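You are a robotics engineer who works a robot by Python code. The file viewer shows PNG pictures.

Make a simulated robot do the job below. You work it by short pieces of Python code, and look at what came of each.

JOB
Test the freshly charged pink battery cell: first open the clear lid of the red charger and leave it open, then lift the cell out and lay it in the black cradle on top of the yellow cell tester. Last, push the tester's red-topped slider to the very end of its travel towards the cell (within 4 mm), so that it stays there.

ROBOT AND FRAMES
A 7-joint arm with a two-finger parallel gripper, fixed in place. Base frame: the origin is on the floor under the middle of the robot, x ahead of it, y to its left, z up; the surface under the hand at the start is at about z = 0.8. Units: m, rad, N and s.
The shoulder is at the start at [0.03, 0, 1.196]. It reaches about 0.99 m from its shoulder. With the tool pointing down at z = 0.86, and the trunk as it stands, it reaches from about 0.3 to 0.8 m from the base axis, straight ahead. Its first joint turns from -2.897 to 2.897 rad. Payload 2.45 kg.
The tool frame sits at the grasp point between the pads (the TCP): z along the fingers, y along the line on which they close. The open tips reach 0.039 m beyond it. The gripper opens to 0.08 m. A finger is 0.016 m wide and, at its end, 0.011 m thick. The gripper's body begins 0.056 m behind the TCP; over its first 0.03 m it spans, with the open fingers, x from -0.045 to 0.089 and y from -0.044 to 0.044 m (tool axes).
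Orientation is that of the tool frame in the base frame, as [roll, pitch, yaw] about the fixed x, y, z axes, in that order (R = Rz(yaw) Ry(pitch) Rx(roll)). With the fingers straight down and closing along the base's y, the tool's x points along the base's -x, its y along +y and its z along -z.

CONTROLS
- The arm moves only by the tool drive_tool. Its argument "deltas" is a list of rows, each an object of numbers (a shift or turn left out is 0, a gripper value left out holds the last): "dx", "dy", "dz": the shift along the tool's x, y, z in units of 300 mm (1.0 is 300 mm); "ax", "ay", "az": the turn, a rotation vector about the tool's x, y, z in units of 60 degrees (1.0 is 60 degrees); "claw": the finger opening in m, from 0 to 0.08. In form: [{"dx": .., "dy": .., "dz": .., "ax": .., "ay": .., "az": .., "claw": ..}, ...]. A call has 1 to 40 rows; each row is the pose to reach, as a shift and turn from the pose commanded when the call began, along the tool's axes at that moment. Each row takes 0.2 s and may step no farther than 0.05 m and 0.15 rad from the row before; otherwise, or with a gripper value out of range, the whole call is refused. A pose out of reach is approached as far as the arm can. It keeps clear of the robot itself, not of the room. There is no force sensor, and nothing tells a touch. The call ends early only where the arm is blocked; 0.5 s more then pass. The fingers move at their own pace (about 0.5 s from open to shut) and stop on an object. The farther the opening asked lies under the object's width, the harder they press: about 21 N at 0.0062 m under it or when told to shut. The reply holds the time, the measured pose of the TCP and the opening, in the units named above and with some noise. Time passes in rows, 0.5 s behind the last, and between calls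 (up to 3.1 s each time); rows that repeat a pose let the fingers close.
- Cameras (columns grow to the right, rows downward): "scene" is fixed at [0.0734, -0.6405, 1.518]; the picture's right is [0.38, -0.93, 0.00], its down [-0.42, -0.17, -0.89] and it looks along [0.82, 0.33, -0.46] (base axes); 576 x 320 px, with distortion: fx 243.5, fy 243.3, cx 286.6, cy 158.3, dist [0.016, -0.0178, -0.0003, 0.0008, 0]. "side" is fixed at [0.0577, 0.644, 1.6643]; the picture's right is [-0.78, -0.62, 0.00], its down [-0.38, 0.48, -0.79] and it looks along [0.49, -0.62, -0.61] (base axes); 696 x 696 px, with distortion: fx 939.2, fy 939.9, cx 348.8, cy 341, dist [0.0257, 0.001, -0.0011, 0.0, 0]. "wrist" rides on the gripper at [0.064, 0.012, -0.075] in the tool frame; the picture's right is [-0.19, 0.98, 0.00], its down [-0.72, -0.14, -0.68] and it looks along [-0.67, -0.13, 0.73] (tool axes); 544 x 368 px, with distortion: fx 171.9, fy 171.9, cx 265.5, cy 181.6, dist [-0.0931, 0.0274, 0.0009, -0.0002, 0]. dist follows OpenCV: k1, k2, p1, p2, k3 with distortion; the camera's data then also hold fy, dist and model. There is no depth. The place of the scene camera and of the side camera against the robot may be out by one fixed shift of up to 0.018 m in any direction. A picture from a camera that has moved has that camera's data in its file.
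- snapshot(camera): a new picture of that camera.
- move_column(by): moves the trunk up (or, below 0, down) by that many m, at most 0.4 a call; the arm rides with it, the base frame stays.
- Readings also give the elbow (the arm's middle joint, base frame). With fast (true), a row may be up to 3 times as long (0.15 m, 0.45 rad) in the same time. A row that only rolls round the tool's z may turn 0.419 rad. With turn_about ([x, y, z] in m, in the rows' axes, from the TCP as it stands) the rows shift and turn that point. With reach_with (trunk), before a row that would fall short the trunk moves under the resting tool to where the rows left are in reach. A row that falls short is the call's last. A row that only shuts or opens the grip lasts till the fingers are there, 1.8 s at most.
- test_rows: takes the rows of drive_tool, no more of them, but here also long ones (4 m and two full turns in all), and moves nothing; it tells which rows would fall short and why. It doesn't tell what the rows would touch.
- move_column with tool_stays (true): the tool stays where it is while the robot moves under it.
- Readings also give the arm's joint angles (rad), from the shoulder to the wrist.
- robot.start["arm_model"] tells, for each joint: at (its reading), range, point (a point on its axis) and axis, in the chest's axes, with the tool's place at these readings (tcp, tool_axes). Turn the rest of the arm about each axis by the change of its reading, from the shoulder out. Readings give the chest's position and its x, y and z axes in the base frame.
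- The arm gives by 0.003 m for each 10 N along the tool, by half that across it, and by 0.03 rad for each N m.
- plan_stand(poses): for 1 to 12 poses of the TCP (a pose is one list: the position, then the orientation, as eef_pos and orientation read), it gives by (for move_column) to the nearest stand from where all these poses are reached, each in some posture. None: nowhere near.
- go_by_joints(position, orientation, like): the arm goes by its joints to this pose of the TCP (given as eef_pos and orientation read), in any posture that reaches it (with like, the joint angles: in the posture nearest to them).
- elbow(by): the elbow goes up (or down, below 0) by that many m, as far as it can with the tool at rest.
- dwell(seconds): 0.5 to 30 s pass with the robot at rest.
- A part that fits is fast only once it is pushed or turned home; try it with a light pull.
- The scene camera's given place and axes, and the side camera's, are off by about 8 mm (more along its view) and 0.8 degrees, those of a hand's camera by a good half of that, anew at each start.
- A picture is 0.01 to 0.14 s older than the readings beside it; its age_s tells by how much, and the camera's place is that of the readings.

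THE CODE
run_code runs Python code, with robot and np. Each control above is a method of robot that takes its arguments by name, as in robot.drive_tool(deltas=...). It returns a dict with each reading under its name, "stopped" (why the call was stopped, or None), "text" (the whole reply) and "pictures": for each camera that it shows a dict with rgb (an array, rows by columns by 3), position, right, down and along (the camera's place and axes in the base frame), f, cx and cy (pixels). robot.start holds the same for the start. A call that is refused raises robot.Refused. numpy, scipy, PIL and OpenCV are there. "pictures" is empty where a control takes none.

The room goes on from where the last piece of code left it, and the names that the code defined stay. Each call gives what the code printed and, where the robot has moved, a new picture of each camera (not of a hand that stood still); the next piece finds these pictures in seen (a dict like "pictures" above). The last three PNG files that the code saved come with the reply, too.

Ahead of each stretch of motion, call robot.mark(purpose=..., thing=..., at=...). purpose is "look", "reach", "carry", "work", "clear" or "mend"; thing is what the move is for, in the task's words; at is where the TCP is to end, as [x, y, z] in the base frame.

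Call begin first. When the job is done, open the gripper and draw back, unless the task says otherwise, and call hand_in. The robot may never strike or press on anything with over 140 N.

Request:
begin()

```text
The code runs in /workdir/runs/start0.
time: 0.0
eef_pos: [0.5711, -0.1478, 1.1589]
orientation: [-3.141, -0.002, 3.142]
width: 0.08
joint angles: [0.314, 0.496, 0.063, 1.658, -0.037, 0.99, -0.239]
elbow: [0.2487, -0.0685, 1.5324]
trunk travel left (down, up): [-0.225, 0.315]
chest position: [0.0011, -0.0002, 1.1962]
chest axes: [[1.0, 0.0004, -0.0003], [-0.0004, 1.0, 0.0], [0.0003, 0.0, 1.0]]
at 0 s; pictures: scene, wrist, side
```

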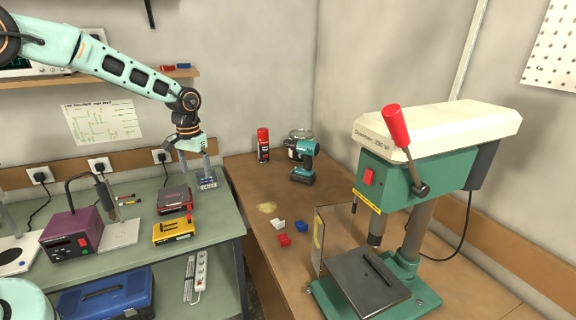

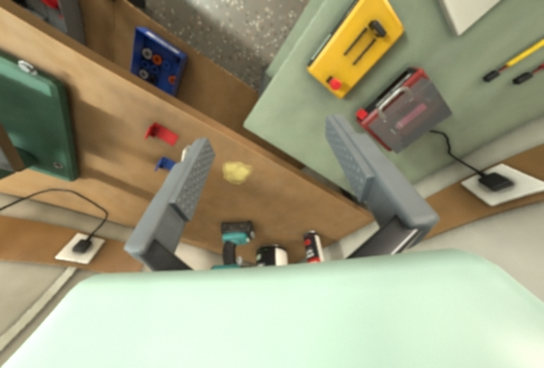

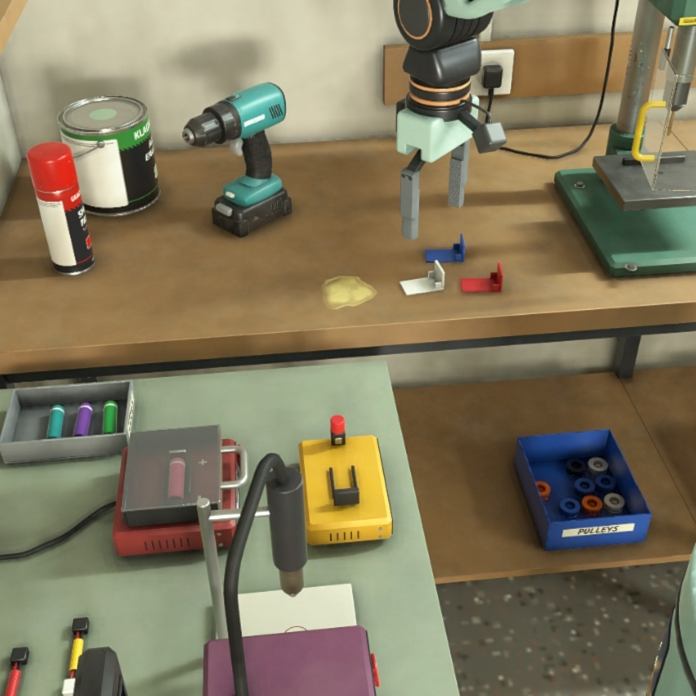

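```python
from PIL import Image
import cv2
print(robot.start.keys())
for k,v in robot.start.items():
    if k not in('pictures',): print(k, v)
P=robot.start['pictures']
for k,v in P.items():
    print(k,{a:b for a,b in v.items() if a!='rgb'}, v['rgb'].shape)
def crop(pic,x0,y0,x1,y1,s,name):
    im=Image.fromarray(pic['rgb'].astype(np.uint8)).crop((x0,y0,x1,y1)).resize((int((x1-x0)*s),int((y1-y0)*s)),Image.BICUBIC)
    im.save(name)
crop(P['side'],90,390,420,600,4,'a.png')
crop(P['scene'],130,160,250,260,9,'b.png')
crop(P['wrist'],290,0,480,170,6,'c.png')
```

```text
dict_keys(['stopped', 'text', 'time', 'eef_pos', 'orientation', 'width', 'joint angles', 'elbow', 'trunk travel left (down, up)', 'chest position', 'chest axes', 'pictures', 'arm_model'])
stopped None
text time: 0.0
eef_pos: [0.5711, -0.1478, 1.1589]
orientation: [-3.141, -0.002, 3.142]
width: 0.08
joint angles: [0.314, 0.496, 0.063, 1.658, -0.037, 0.99, -0.239]
elbow: [0.2487, -0.0685, 1.5324]
trunk travel left (down, up): [-0.225, 0.315]
chest position: [0.0011, -0.0002, 1.1962]
chest axes: [[1.0, 0.0004, -0.0003], [-0.0004, 1.0, 0.0], [0.0003, 0.0, 1.0]]
time 0.0
eef_pos [0.5711, -0.1478, 1.1589]
orientation [-3.141, -0.002, 3.142]
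width 0.08
joint angles [0.314, 0.496, 0.063, 1.658, -0.037, 0.99, -0.239]
elbow [0.2487, -0.0685, 1.5324]
trunk travel left (down, up) [-0.225, 0.315]
chest position [0.0011, -0.0002, 1.1962]
chest axes [[1.0, 0.0004, -0.0003], [-0.0004, 1.0, 0.0], [0.0003, 0.0, 1.0]]
arm_model {'at': [0.31416, 0.4955, 0.06353, 1.65754, -0.03613, 0.98978, -0.23876], 'range': [[-2.86234, 2.86234], [-1.46608, 2.05949], [-2.56563, 2.56563], [0.03491, 2.56563], [-2.86234, 2.86234], [-2.00713, 2.00713], [-3.00197, 3.00197]], 'point': [[0.0297, 0.0, -0.1728], [0.0296, 0.0, 0.0003], [0.0846, -0.0179, 0.1074], [0.2467, -0.0679, 0.3384], [0.3648, -0.0981, 0.3057], [0.5716, -0.1483, 0.166], [0.5716, -0.1483, 0.096]], 'axis': [[0.0003, 0.0, -1.0], [0.309, 0.9511, 0.0001], [0.452, -0.1469, 0.8798], [0.2553, 0.9664, 0.0303], [0.8124, -0.1974, -0.5487], [0.2361, 0.9717, 0.0], [0.0002, -0.0001, -1.0]], 'slides': [False, False, False, False, False, False, False], 'tcp': [0.5717, -0.1483, -0.0376], 'tool_axes': [[-1.0, -0.0004, -0.0002], [-0.0004, 1.0, -0.0001], [0.0002, -0.0001, -1.0]]}
scene {'position': array([ 0.0734, -0.6405,  1.518 ]), 'right': array([ 0.3753, -0.9269,  0.    ]), 'down': array([-0.4232, -0.1713, -0.8897]), 'along': array([ 0.8247,  0.3339, -0.4565]), 'f': 243.5, 'cx': 286.6, 'cy': 158.3, 'fy': 243.3, 'dist': array([ 0.016 , -0.0178, -0.0003,  0.0008,  0.    ]), 'model': 'radial', 'age_s': 0.028} (320, 576, 3)
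wrist {'position': array([ 0.5097, -0.136 ,  1.2341]), 'right': array([ 1.924e-01,  9.813e-01, -3.000e-04]), 'down': array([ 0.718 , -0.1407,  0.6816]), 'along': array([ 0.6688, -0.1314, -0.7317]), 'f': 171.9, 'cx': 265.5, 'cy': 181.6, 'fy': 171.9, 'dist': array([-0.0931,  0.0274,  0.0009, -0.0002,  0.    ]), 'model': 'radial', 'age_s': 0.02} (368, 544, 3)
side {'position': array([0.0577, 0.644 , 1.6643]), 'right': array([-0.7807, -0.6249,  0.    ]), 'down': array([-0.3814,  0.4765, -0.7921]), 'along': array([ 0.495 , -0.6184, -0.6103]), 'f': 939.2, 'cx': 348.8, 'cy': 341.0, 'fy': 939.9, 'dist': array([ 0.0257,  0.001 , -0.0011,  0.    ,  0.    ]), 'model': 'radial', 'age_s': 0.025} (696, 696, 3)
at 0 s; pictures: a.png, b.png, c.png
```

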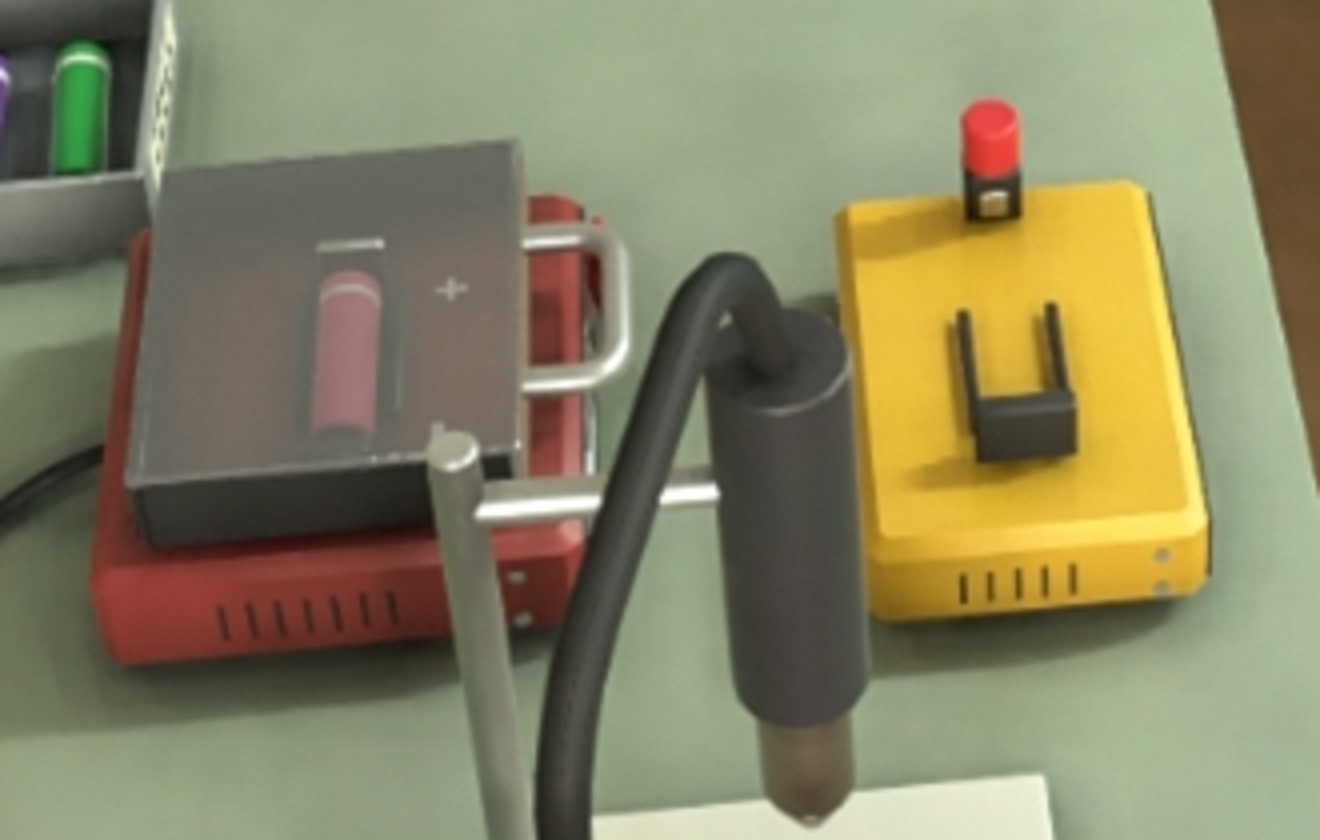

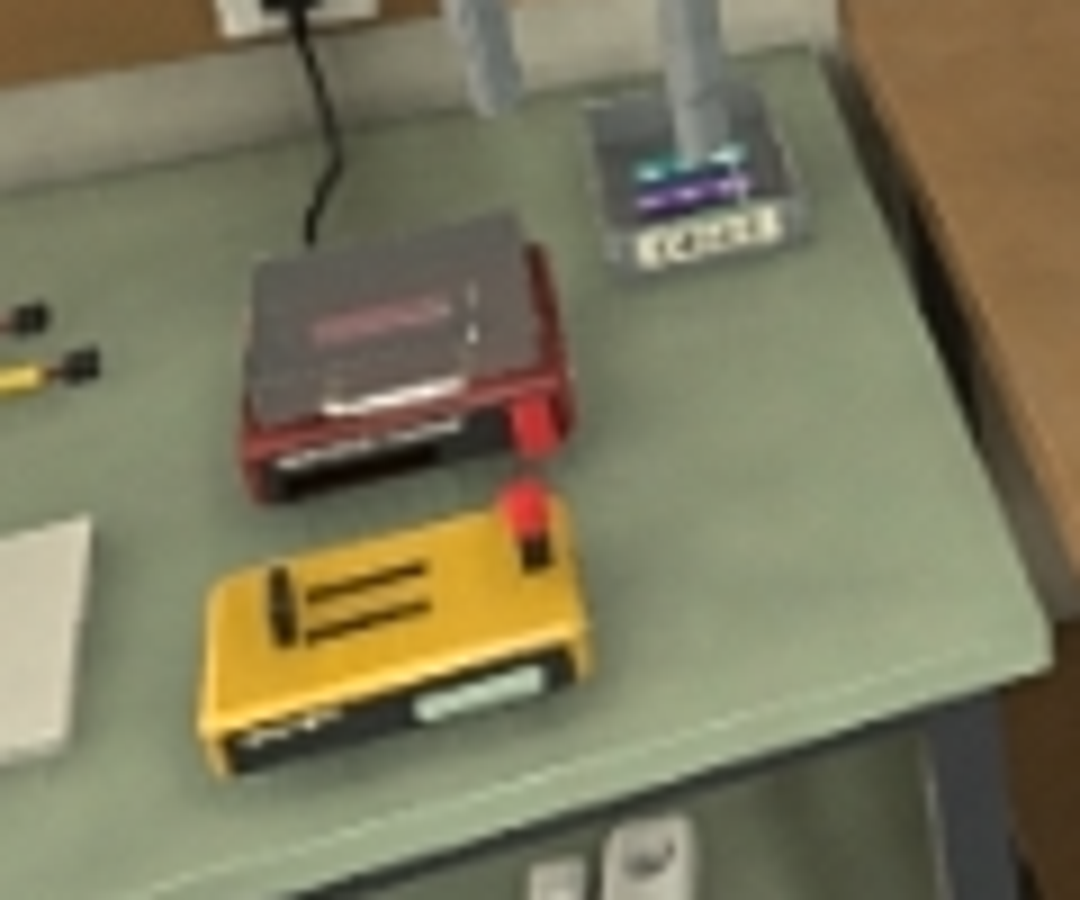

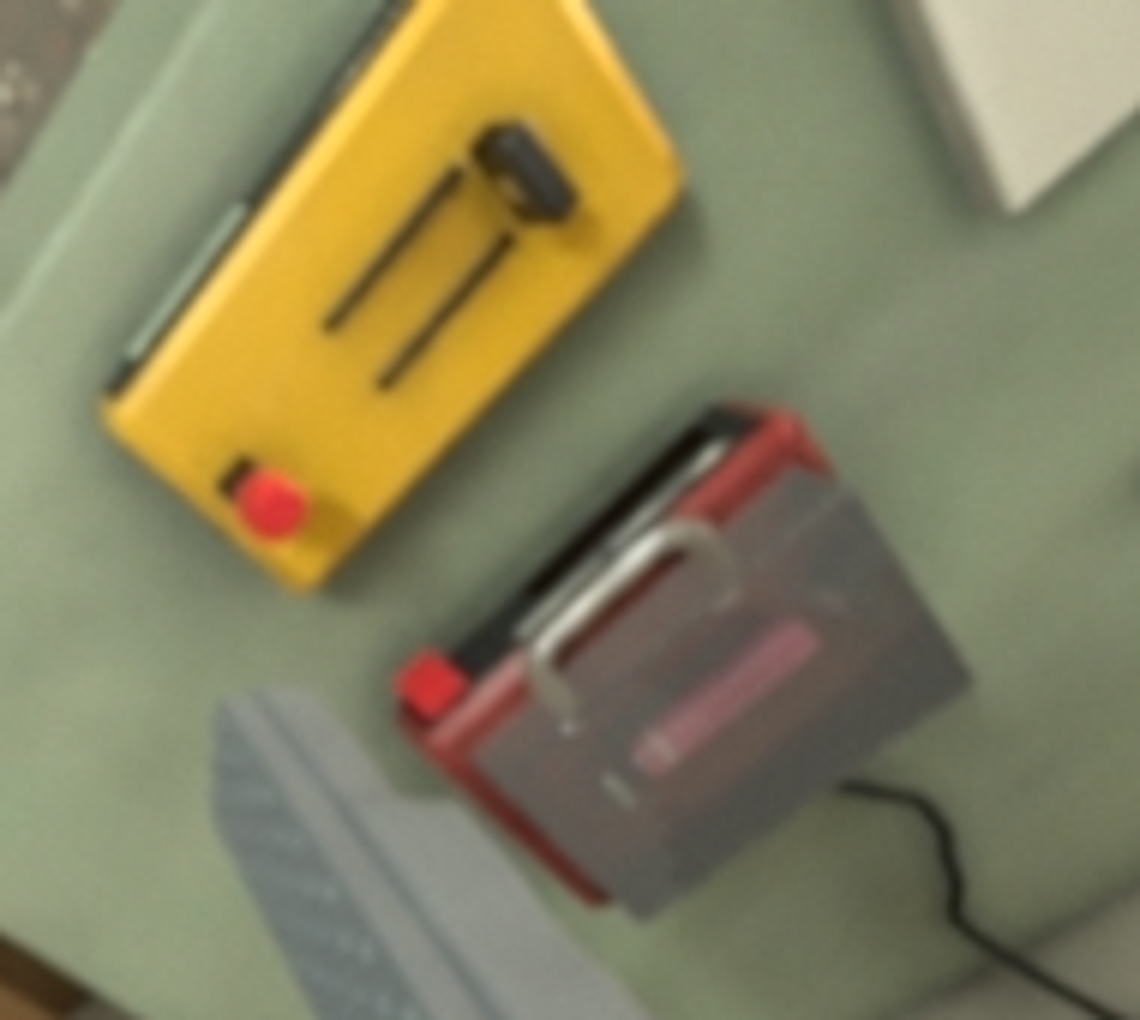

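```python
from scipy.spatial.transform import Rotation as Rot
def snap(cam,n=1):
    acc=None
    for i in range(n):
        r=robot.snapshot(camera=cam)
        p=r['pictures'][cam]
        acc=p['rgb'].astype(float) if acc is None else acc+p['rgb']
    p=dict(p); p['rgb']=np.clip(acc/n,0,255).round().astype(np.uint8); p['reading']={k:v for k,v in r.items() if k!='pictures'}
    return p
def Kof(p): return np.array([[p['f'],0,p['cx']],[0,p.get('fy',p['f']),p['cy']],[0,0,1.]])
def Rof(p): return np.array([p['right'],p['down'],p['along']],float)
def ray(p,uv):
    u=cv2.undistortPointsIter(np.array([[uv]],float),Kof(p),np.array(p['dist'],float),None,None,(cv2.TERM_CRITERIA_COUNT|cv2.TERM_CRITERIA_EPS,100,1e-9))[0,0]
    d=Rof(p).T@np.array([u[0],u[1],1.]); return np.array(p['position'],float),d/np.linalg.norm(d)
def proj(p,X):
    X=np.atleast_2d(np.array(X,float)); c=(X-p['position'])@Rof(p).T
    return cv2.projectPoints(c,np.zeros(3),np.zeros(3),Kof(p),np.array(p['dist'],float))[0][:,0,:]
def onz(p,uv,z):
    o,d=ray(p,uv); return o+d*(z-o[2])/d[2]
def tri(obs):
    A=np.zeros((3,3));b=np.zeros(3)
    for p,uv in obs:
        o,d=ray(p,uv); M=np.eye(3)-np.outer(d,d); A+=M;b+=M@o
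    X=np.linalg.solve(A,b)
    return X,[np.round(proj(p,X)[0]-uv,1) for p,uv in obs]
def cropg(pic,x0,y0,x1,y1,s,name,grid=10,pts=None):
    from PIL import ImageDraw
    im=Image.fromarray(pic['rgb'].astype(np.uint8)).crop((x0,y0,x1,y1)).resize((int((x1-x0)*s),int((y1-y0)*s)),Image.BICUBIC)
    d=ImageDraw.Draw(im)
    if grid:
        for x in range((x0//grid+1)*grid,x1,grid):
            X=(x-x0+.5)*s; d.line([(X,0),(X,8)],fill=(255,255,255)); d.text((X+2,8),str(x),fill=(0,0,255))
        for y in range((y0//grid+1)*grid,y1,grid):
            Y=(y-y0+.5)*s; d.line([(0,Y),(8,Y)],fill=(255,255,255)); d.text((10,Y-5),str(y),fill=(0,0,255))
    if pts is not None:
        for q in pts:
            X=(q[0]-x0+.5)*s;Y=(q[1]-y0+.5)*s
            d.line([(X-4,Y),(X+4,Y)],fill=(0,255,255));d.line([(X,Y-4),(X,Y+4)],fill=(0,255,255))
    im.save(name)
S0={c:snap(c,8) for c in ['scene','side','wrist']}
print(S0['wrist']['reading']['time'])
cropg(S0['side'],100,400,260,570,7,'a.png',0)
cropg(S0['side'],270,400,410,560,7,'b.png',0)
cropg(S0['scene'],140,175,210,255,14,'c.png',0)
```

```text
Traceback (most recent call last):
  File "code2", line 42, in <module>
    print(S0['wrist']['reading']['time'])
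          ~~~~~~~~~~~~~~~~~~~~~~^^^^^^^^
KeyError: 'time'
at 0 s; pictures: none, as the robot has not moved
```

```python
print(S0['wrist']['reading'])
cropg(S0['side'],100,400,260,570,7,'a.png',0)
cropg(S0['side'],270,400,410,560,7,'b.png',0)
cropg(S0['scene'],140,175,210,255,14,'c.png',0)
```

```text
{'stopped': None, 'text': 'taken', 'taken': ''}
at 0 s; pictures: a.png, b.png, c.png
```

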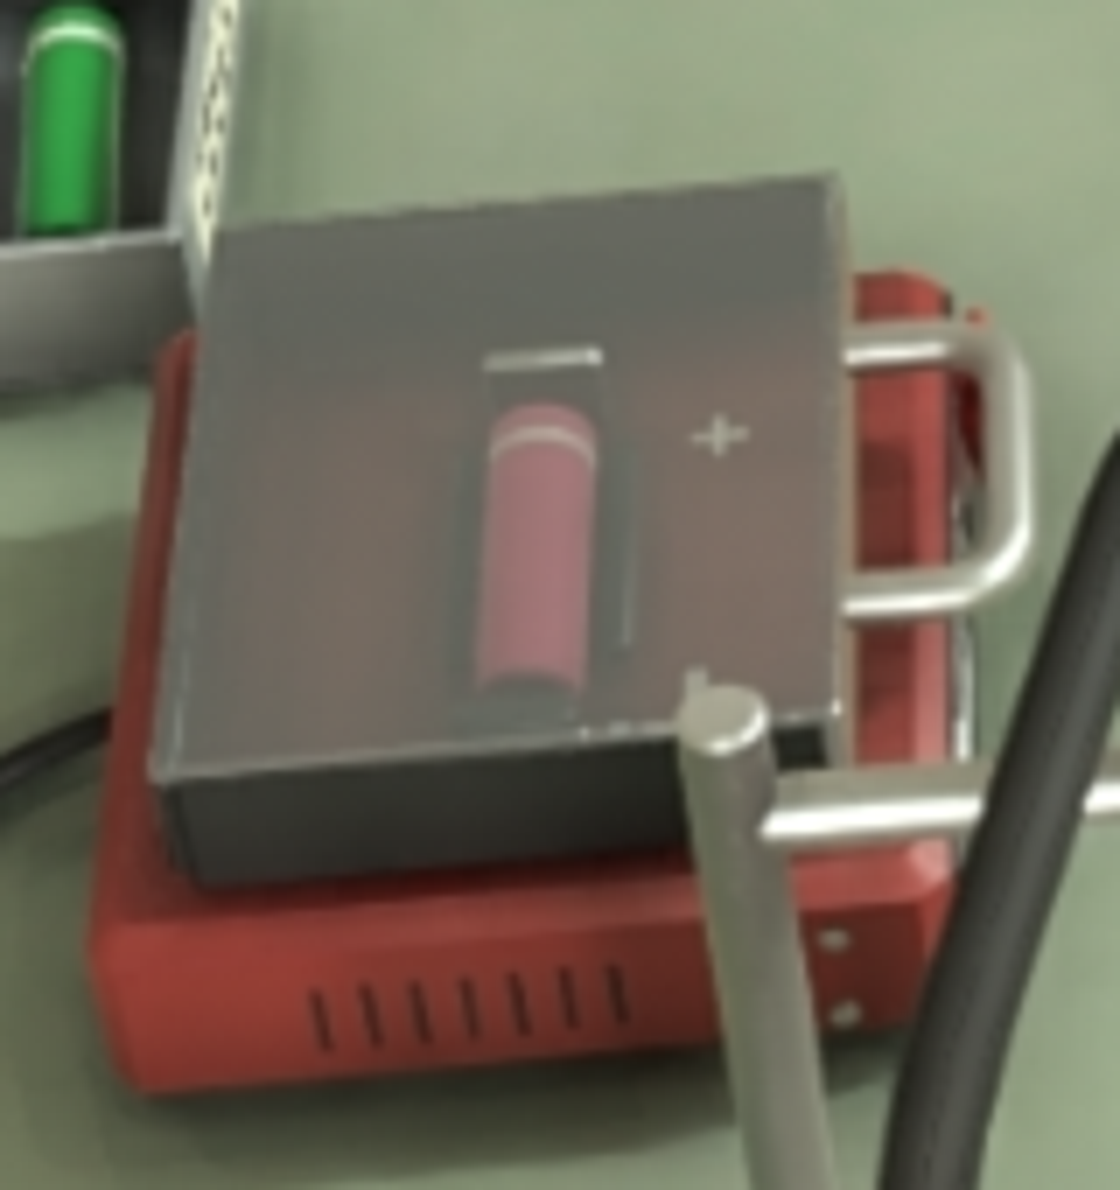

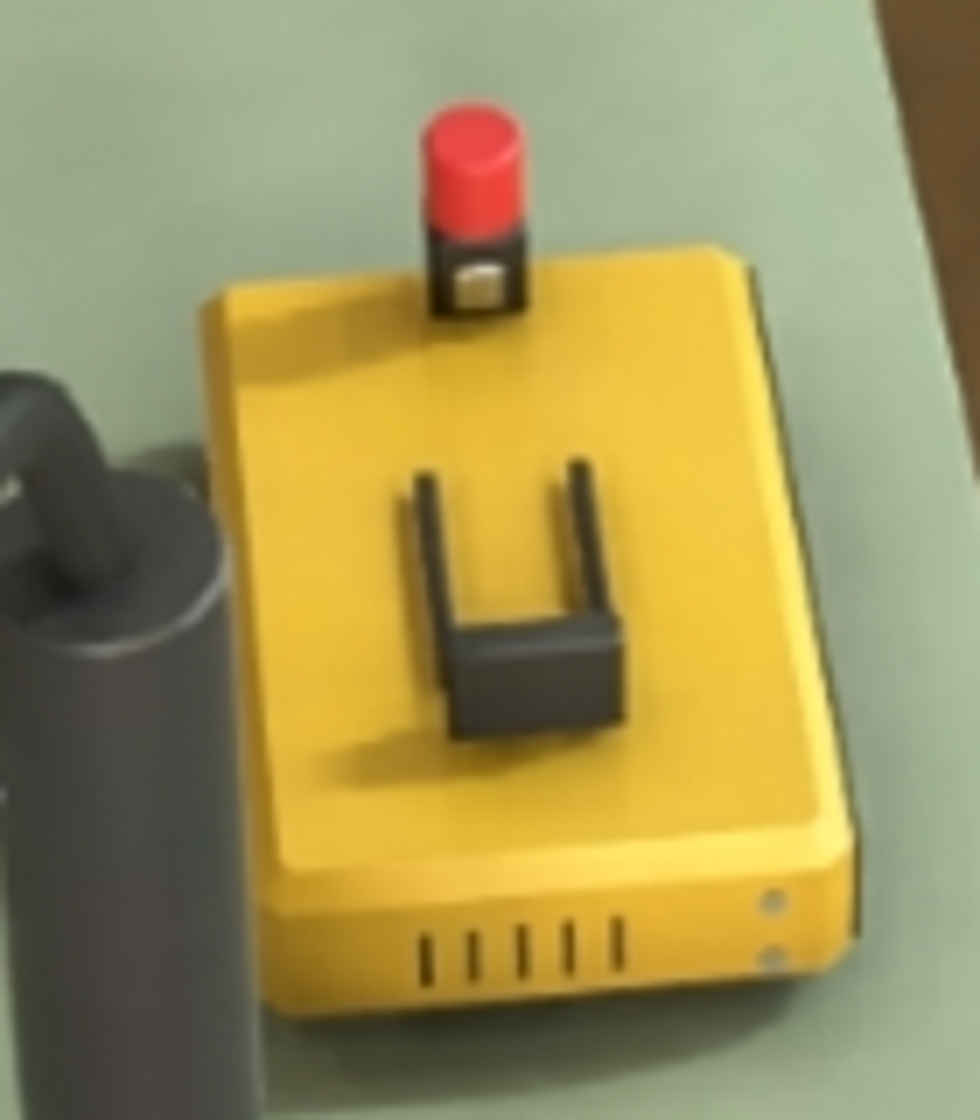

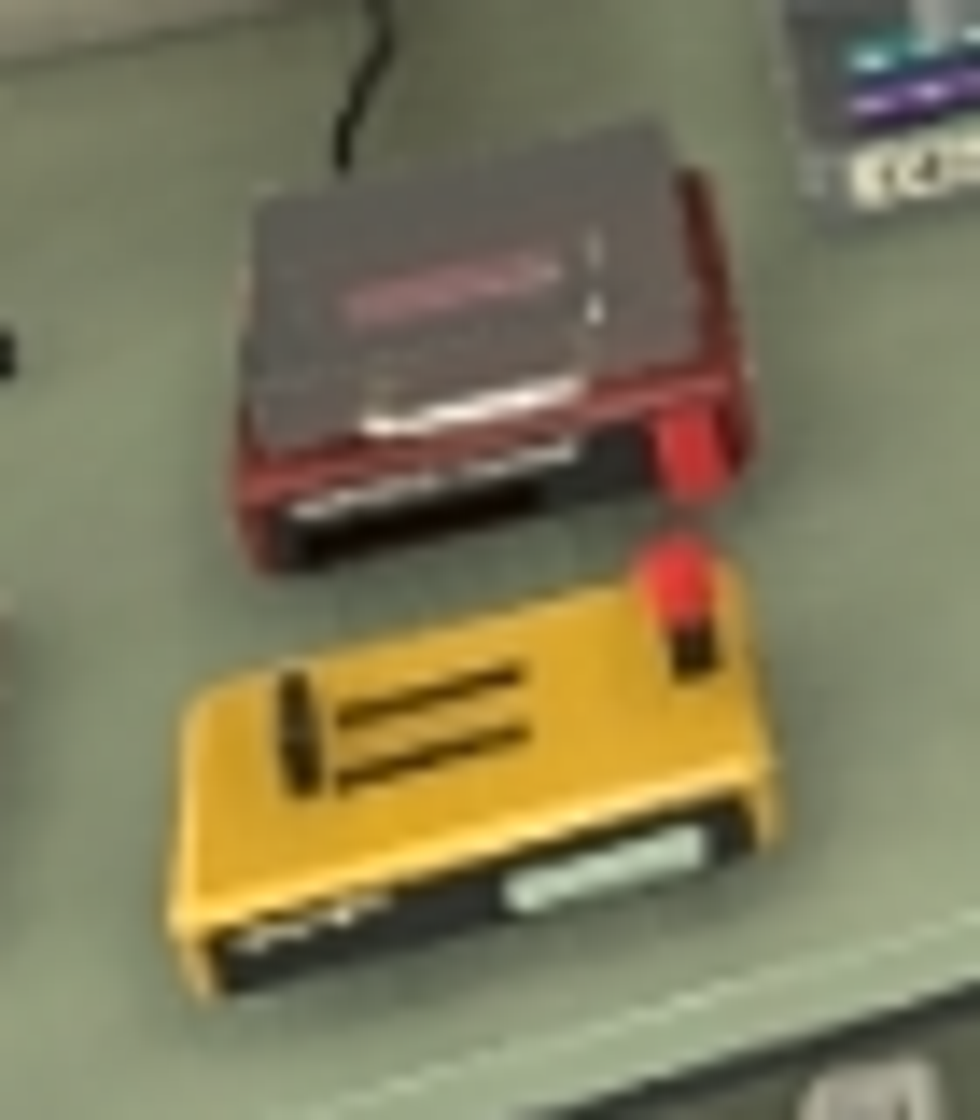

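```python
cropg(S0['wrist'],295,0,465,165,7,'a.png',0)
cropg(S0['side'],370,80,520,260,6,'b.png',0)
cropg(S0['scene'],155,110,225,185,14,'c.png',0)
```

```text
at 0 s; pictures: a.png, b.png, c.png
```

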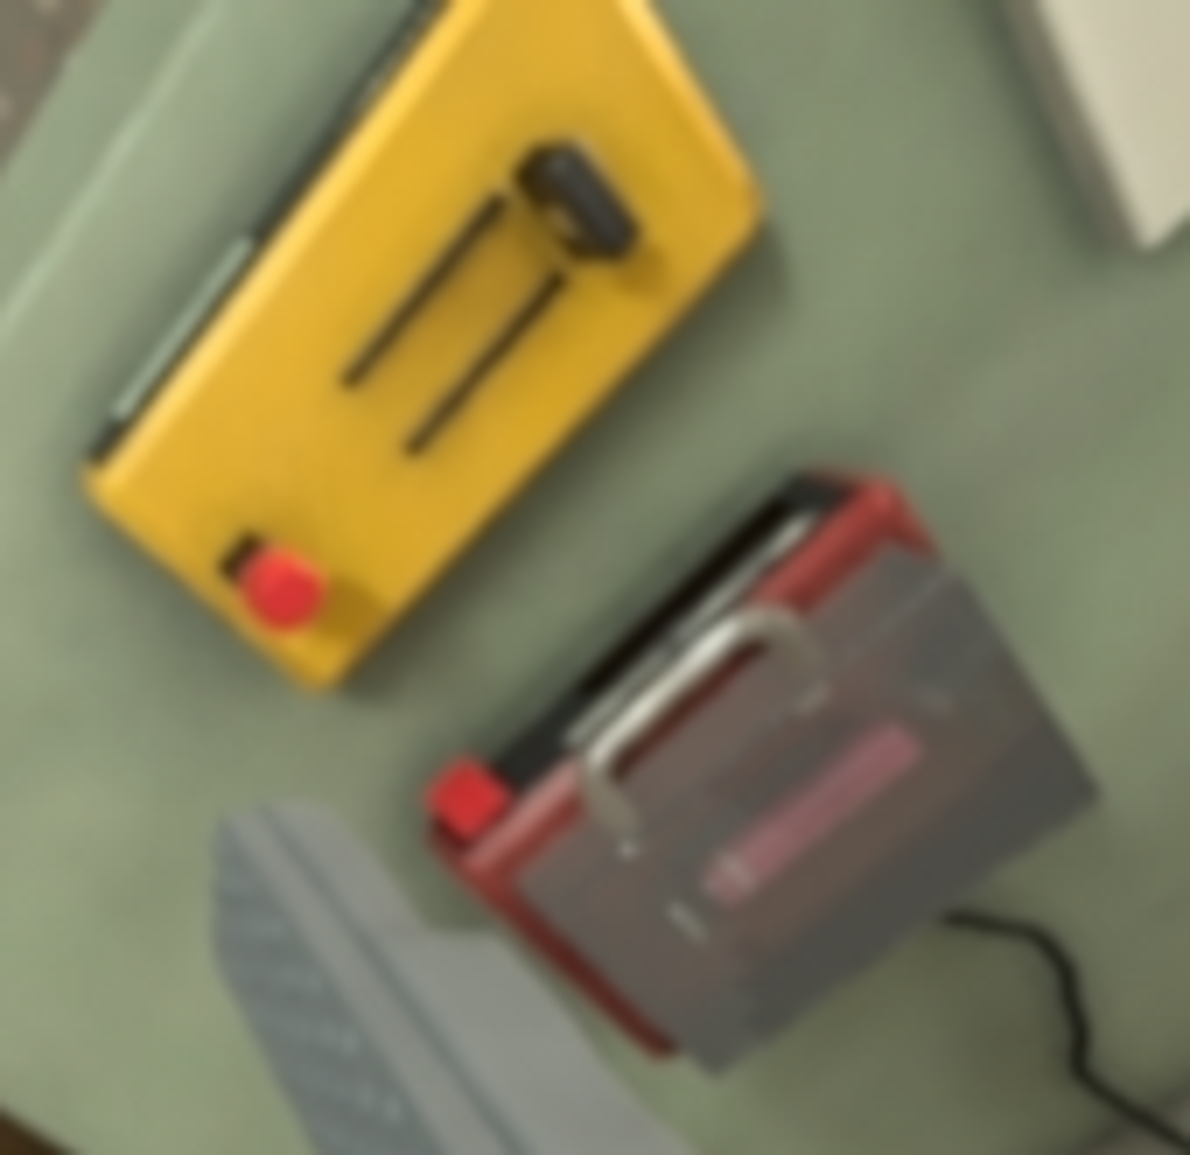

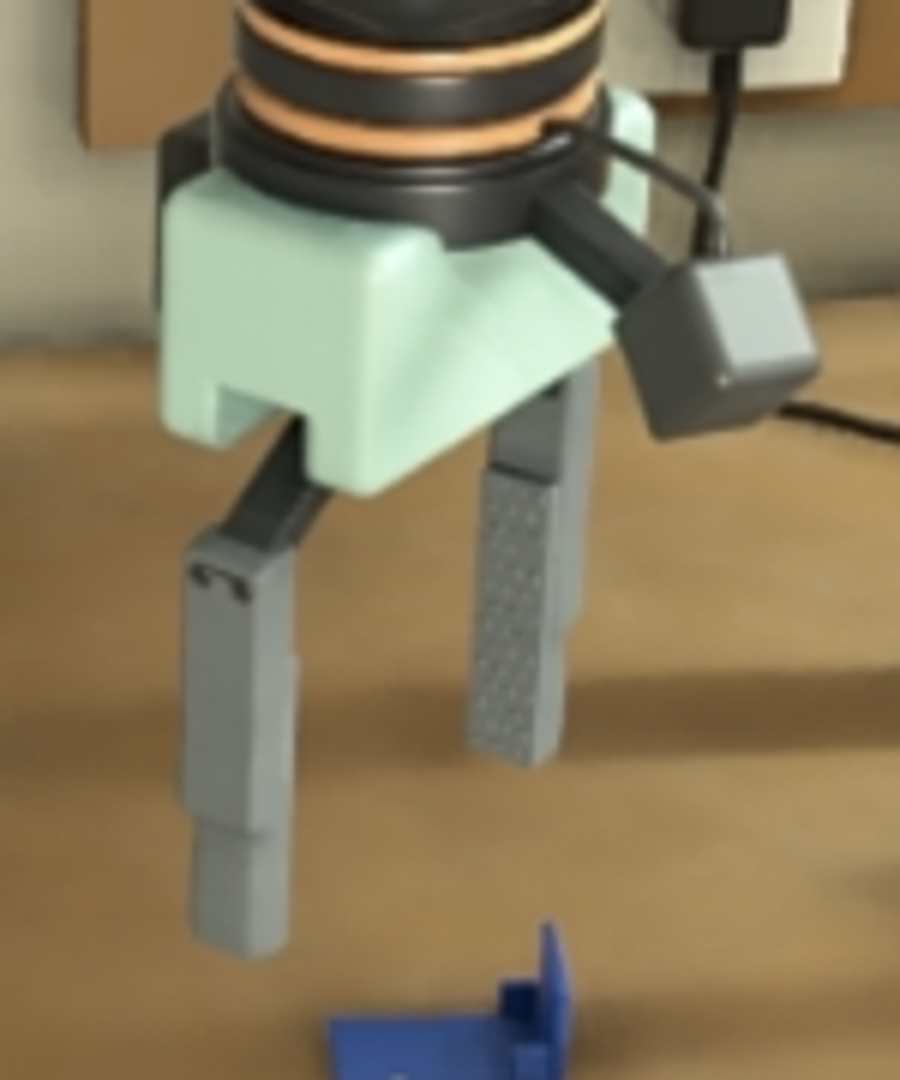

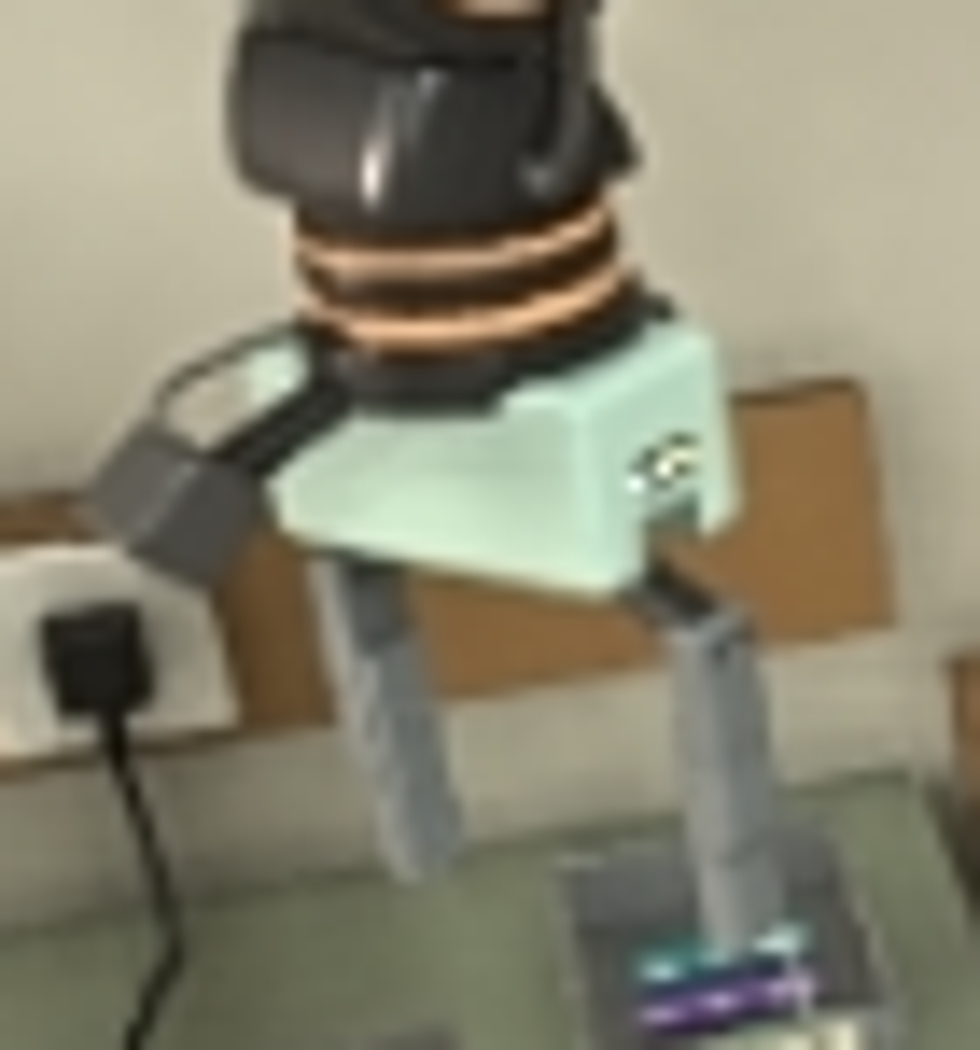

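```python
def C(x0,y0,s): return lambda X,Y: np.array([x0+X/s-.5,y0+Y/s-.5])
sa=C(100,400,7); sb=C(270,400,7); sc=C(140,175,14); wa=C(295,0,7)
sd,sn,wr=S0['side'],S0['scene'],S0['wrist']
F={
'knob':dict(side=sb(472,138),scene=sc(675,570),w0=wa(287,593)),
'railA':dict(side=sb(425,475),scene=sc(520,675),w0=wa(411,452)),
'railB':dict(side=sb(579,463),scene=sc(527,733),w0=wa(347,382)),
'blk':dict(side=sb(535,637),scene=sc(298,725),w0=wa(590,195)),
'lid_hn':dict(side=sa(153,778),scene=sc(255,200),w0=wa(1100,795)),
'lid_hf':dict(side=sa(210,232),scene=sc(660,118),w0=wa(715,1078)),
'lid_fn':dict(side=sa(840,712),w0=wa(955,570)),
'cell':dict(side=sa(537,560),scene=sc(450,288),w0=wa(815,812)),
'hbar':dict(side=sa(1005,465),scene=sc(475,405),w0=wa(675,688)),
}
cams={'side':sd,'scene':sn,'w0':wr}
for k,v in F.items():
    X,e=tri([(cams[c],uv) for c,uv in v.items()]); print(k,X.round(4),e)
def pose(r): return np.array(r['eef_pos']),Rot.from_euler('xyz',r['orientation']).as_matrix()
p0,R0=pose(robot.start)
tips=np.array([[sx*.008,sy*y,.039] for sx in(-1,1) for sy in(-1,1) for y in(.04,.051)])
W=p0+tips@R0.T
cropg(sd,370,80,520,260,6,'a.png',0,proj(sd,W))
cropg(sn,155,110,225,185,14,'b.png',0,proj(sn,W))
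cropg(wr,110,90,450,290,4,'c.png',0,proj(wr,W))
```

```text
knob [ 0.6078 -0.0169  0.889 ] [array([-1.5, -5.5]), array([0.6, 2.1]), array([ 3.7, -1.1])]
railA [0.5855 0.0261 0.8546] [array([-2.9, -6. ]), array([0.4, 2.3]), array([ 3.5, -1.6])]
railB [0.5668 0.0069 0.855 ] [array([-2.9, -6.5]), array([0.1, 2.6]), array([ 3.5, -1.2])]
blk [0.5373 0.0548 0.8683] [array([-2.5, -5.3]), array([-0.1,  2.3]), array([ 3.4, -0.8])]
lid_hn [0.7072 0.2442 0.881 ] [array([-3.8, -5.9]), array([0.8, 1.8]), array([ 4.7, -1.9])]
lid_hf [0.7952 0.1545 0.8827] [array([-2.4, -5.8]), array([1.2, 1.5]), array([ 3.8, -1.7])]
lid_fn [0.6326 0.1652 0.8741] [array([-3. , -2.3]), array([-0.4, -2.2])]
cell [0.7051 0.1652 0.8685] [array([-3.3, -6. ]), array([0.5, 1.9]), array([ 3.3, -1.3])]
hbar [0.655  0.1041 0.8749] [array([-3.3, -6.3]), array([0.5, 2.2]), array([ 3.7, -1.4])]
at 0 s; pictures: a.png, b.png, c.png
```

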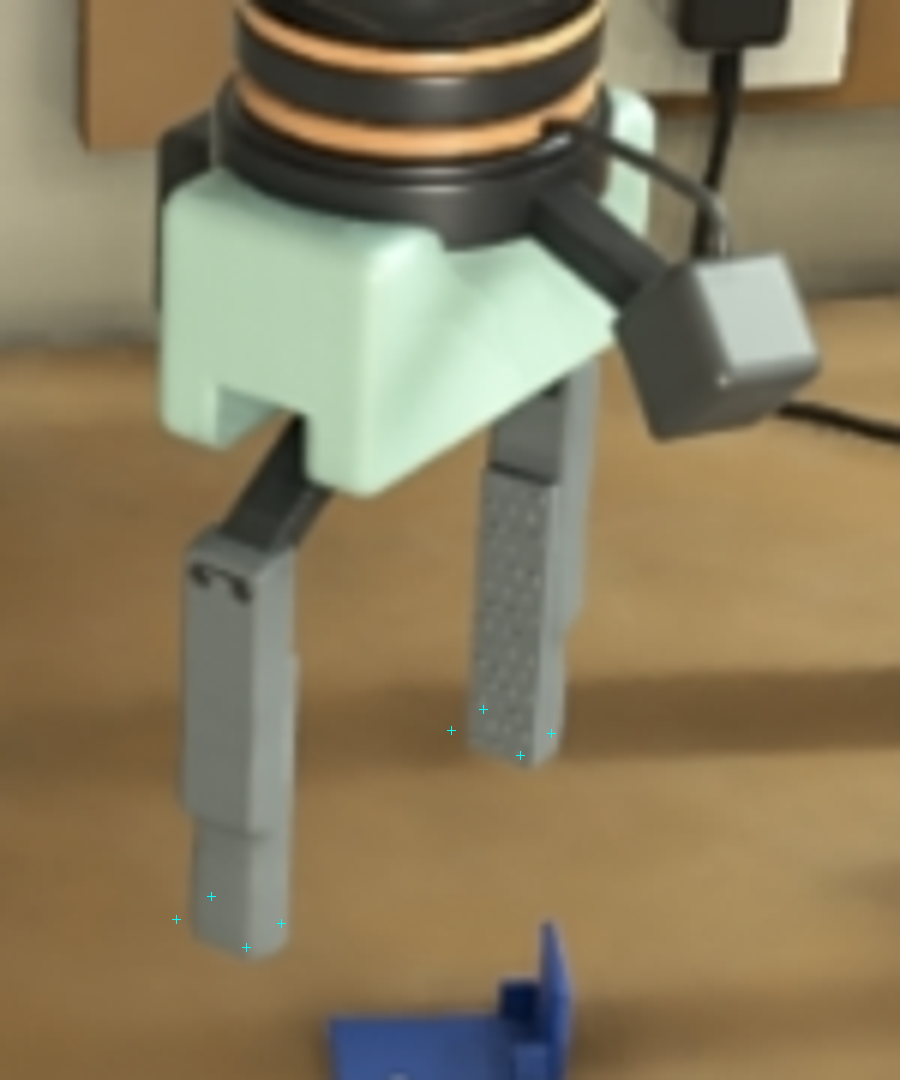

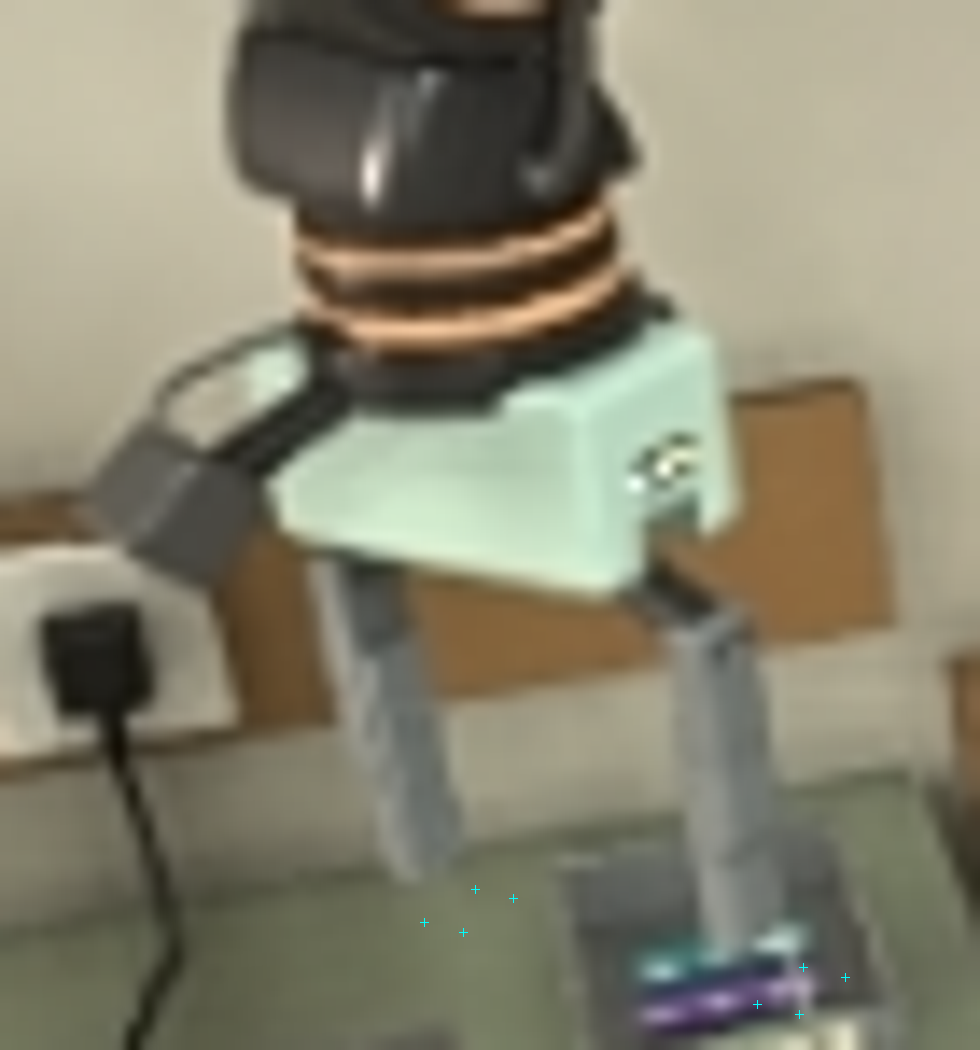

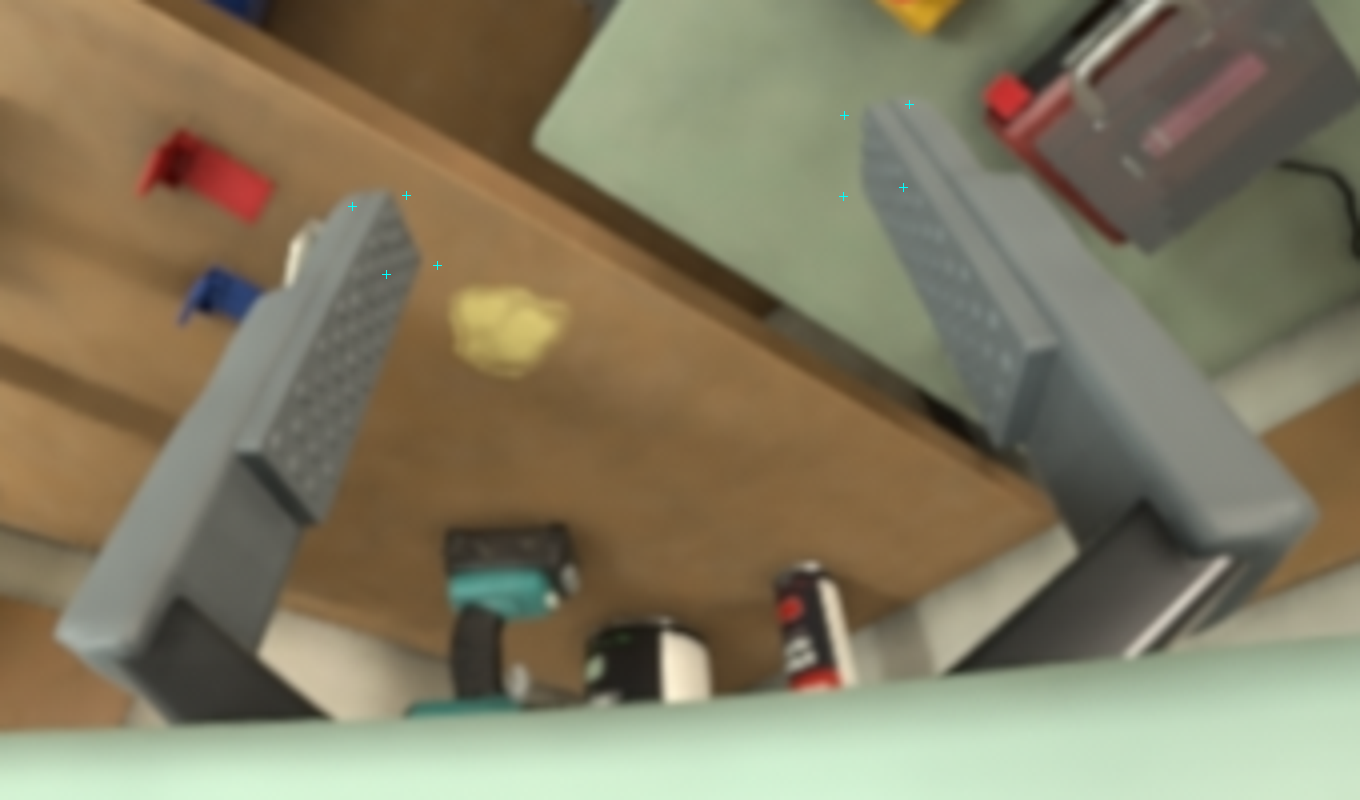

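```python
cropg(sd,300,210,520,400,6,'a.png',0)
cropg(sn,220,120,330,260,9,'b.png',0)
cropg(sn,30,150,170,280,9,'c.png',0)
```

```text
at 0 s; pictures: a.png, b.png, c.png
```

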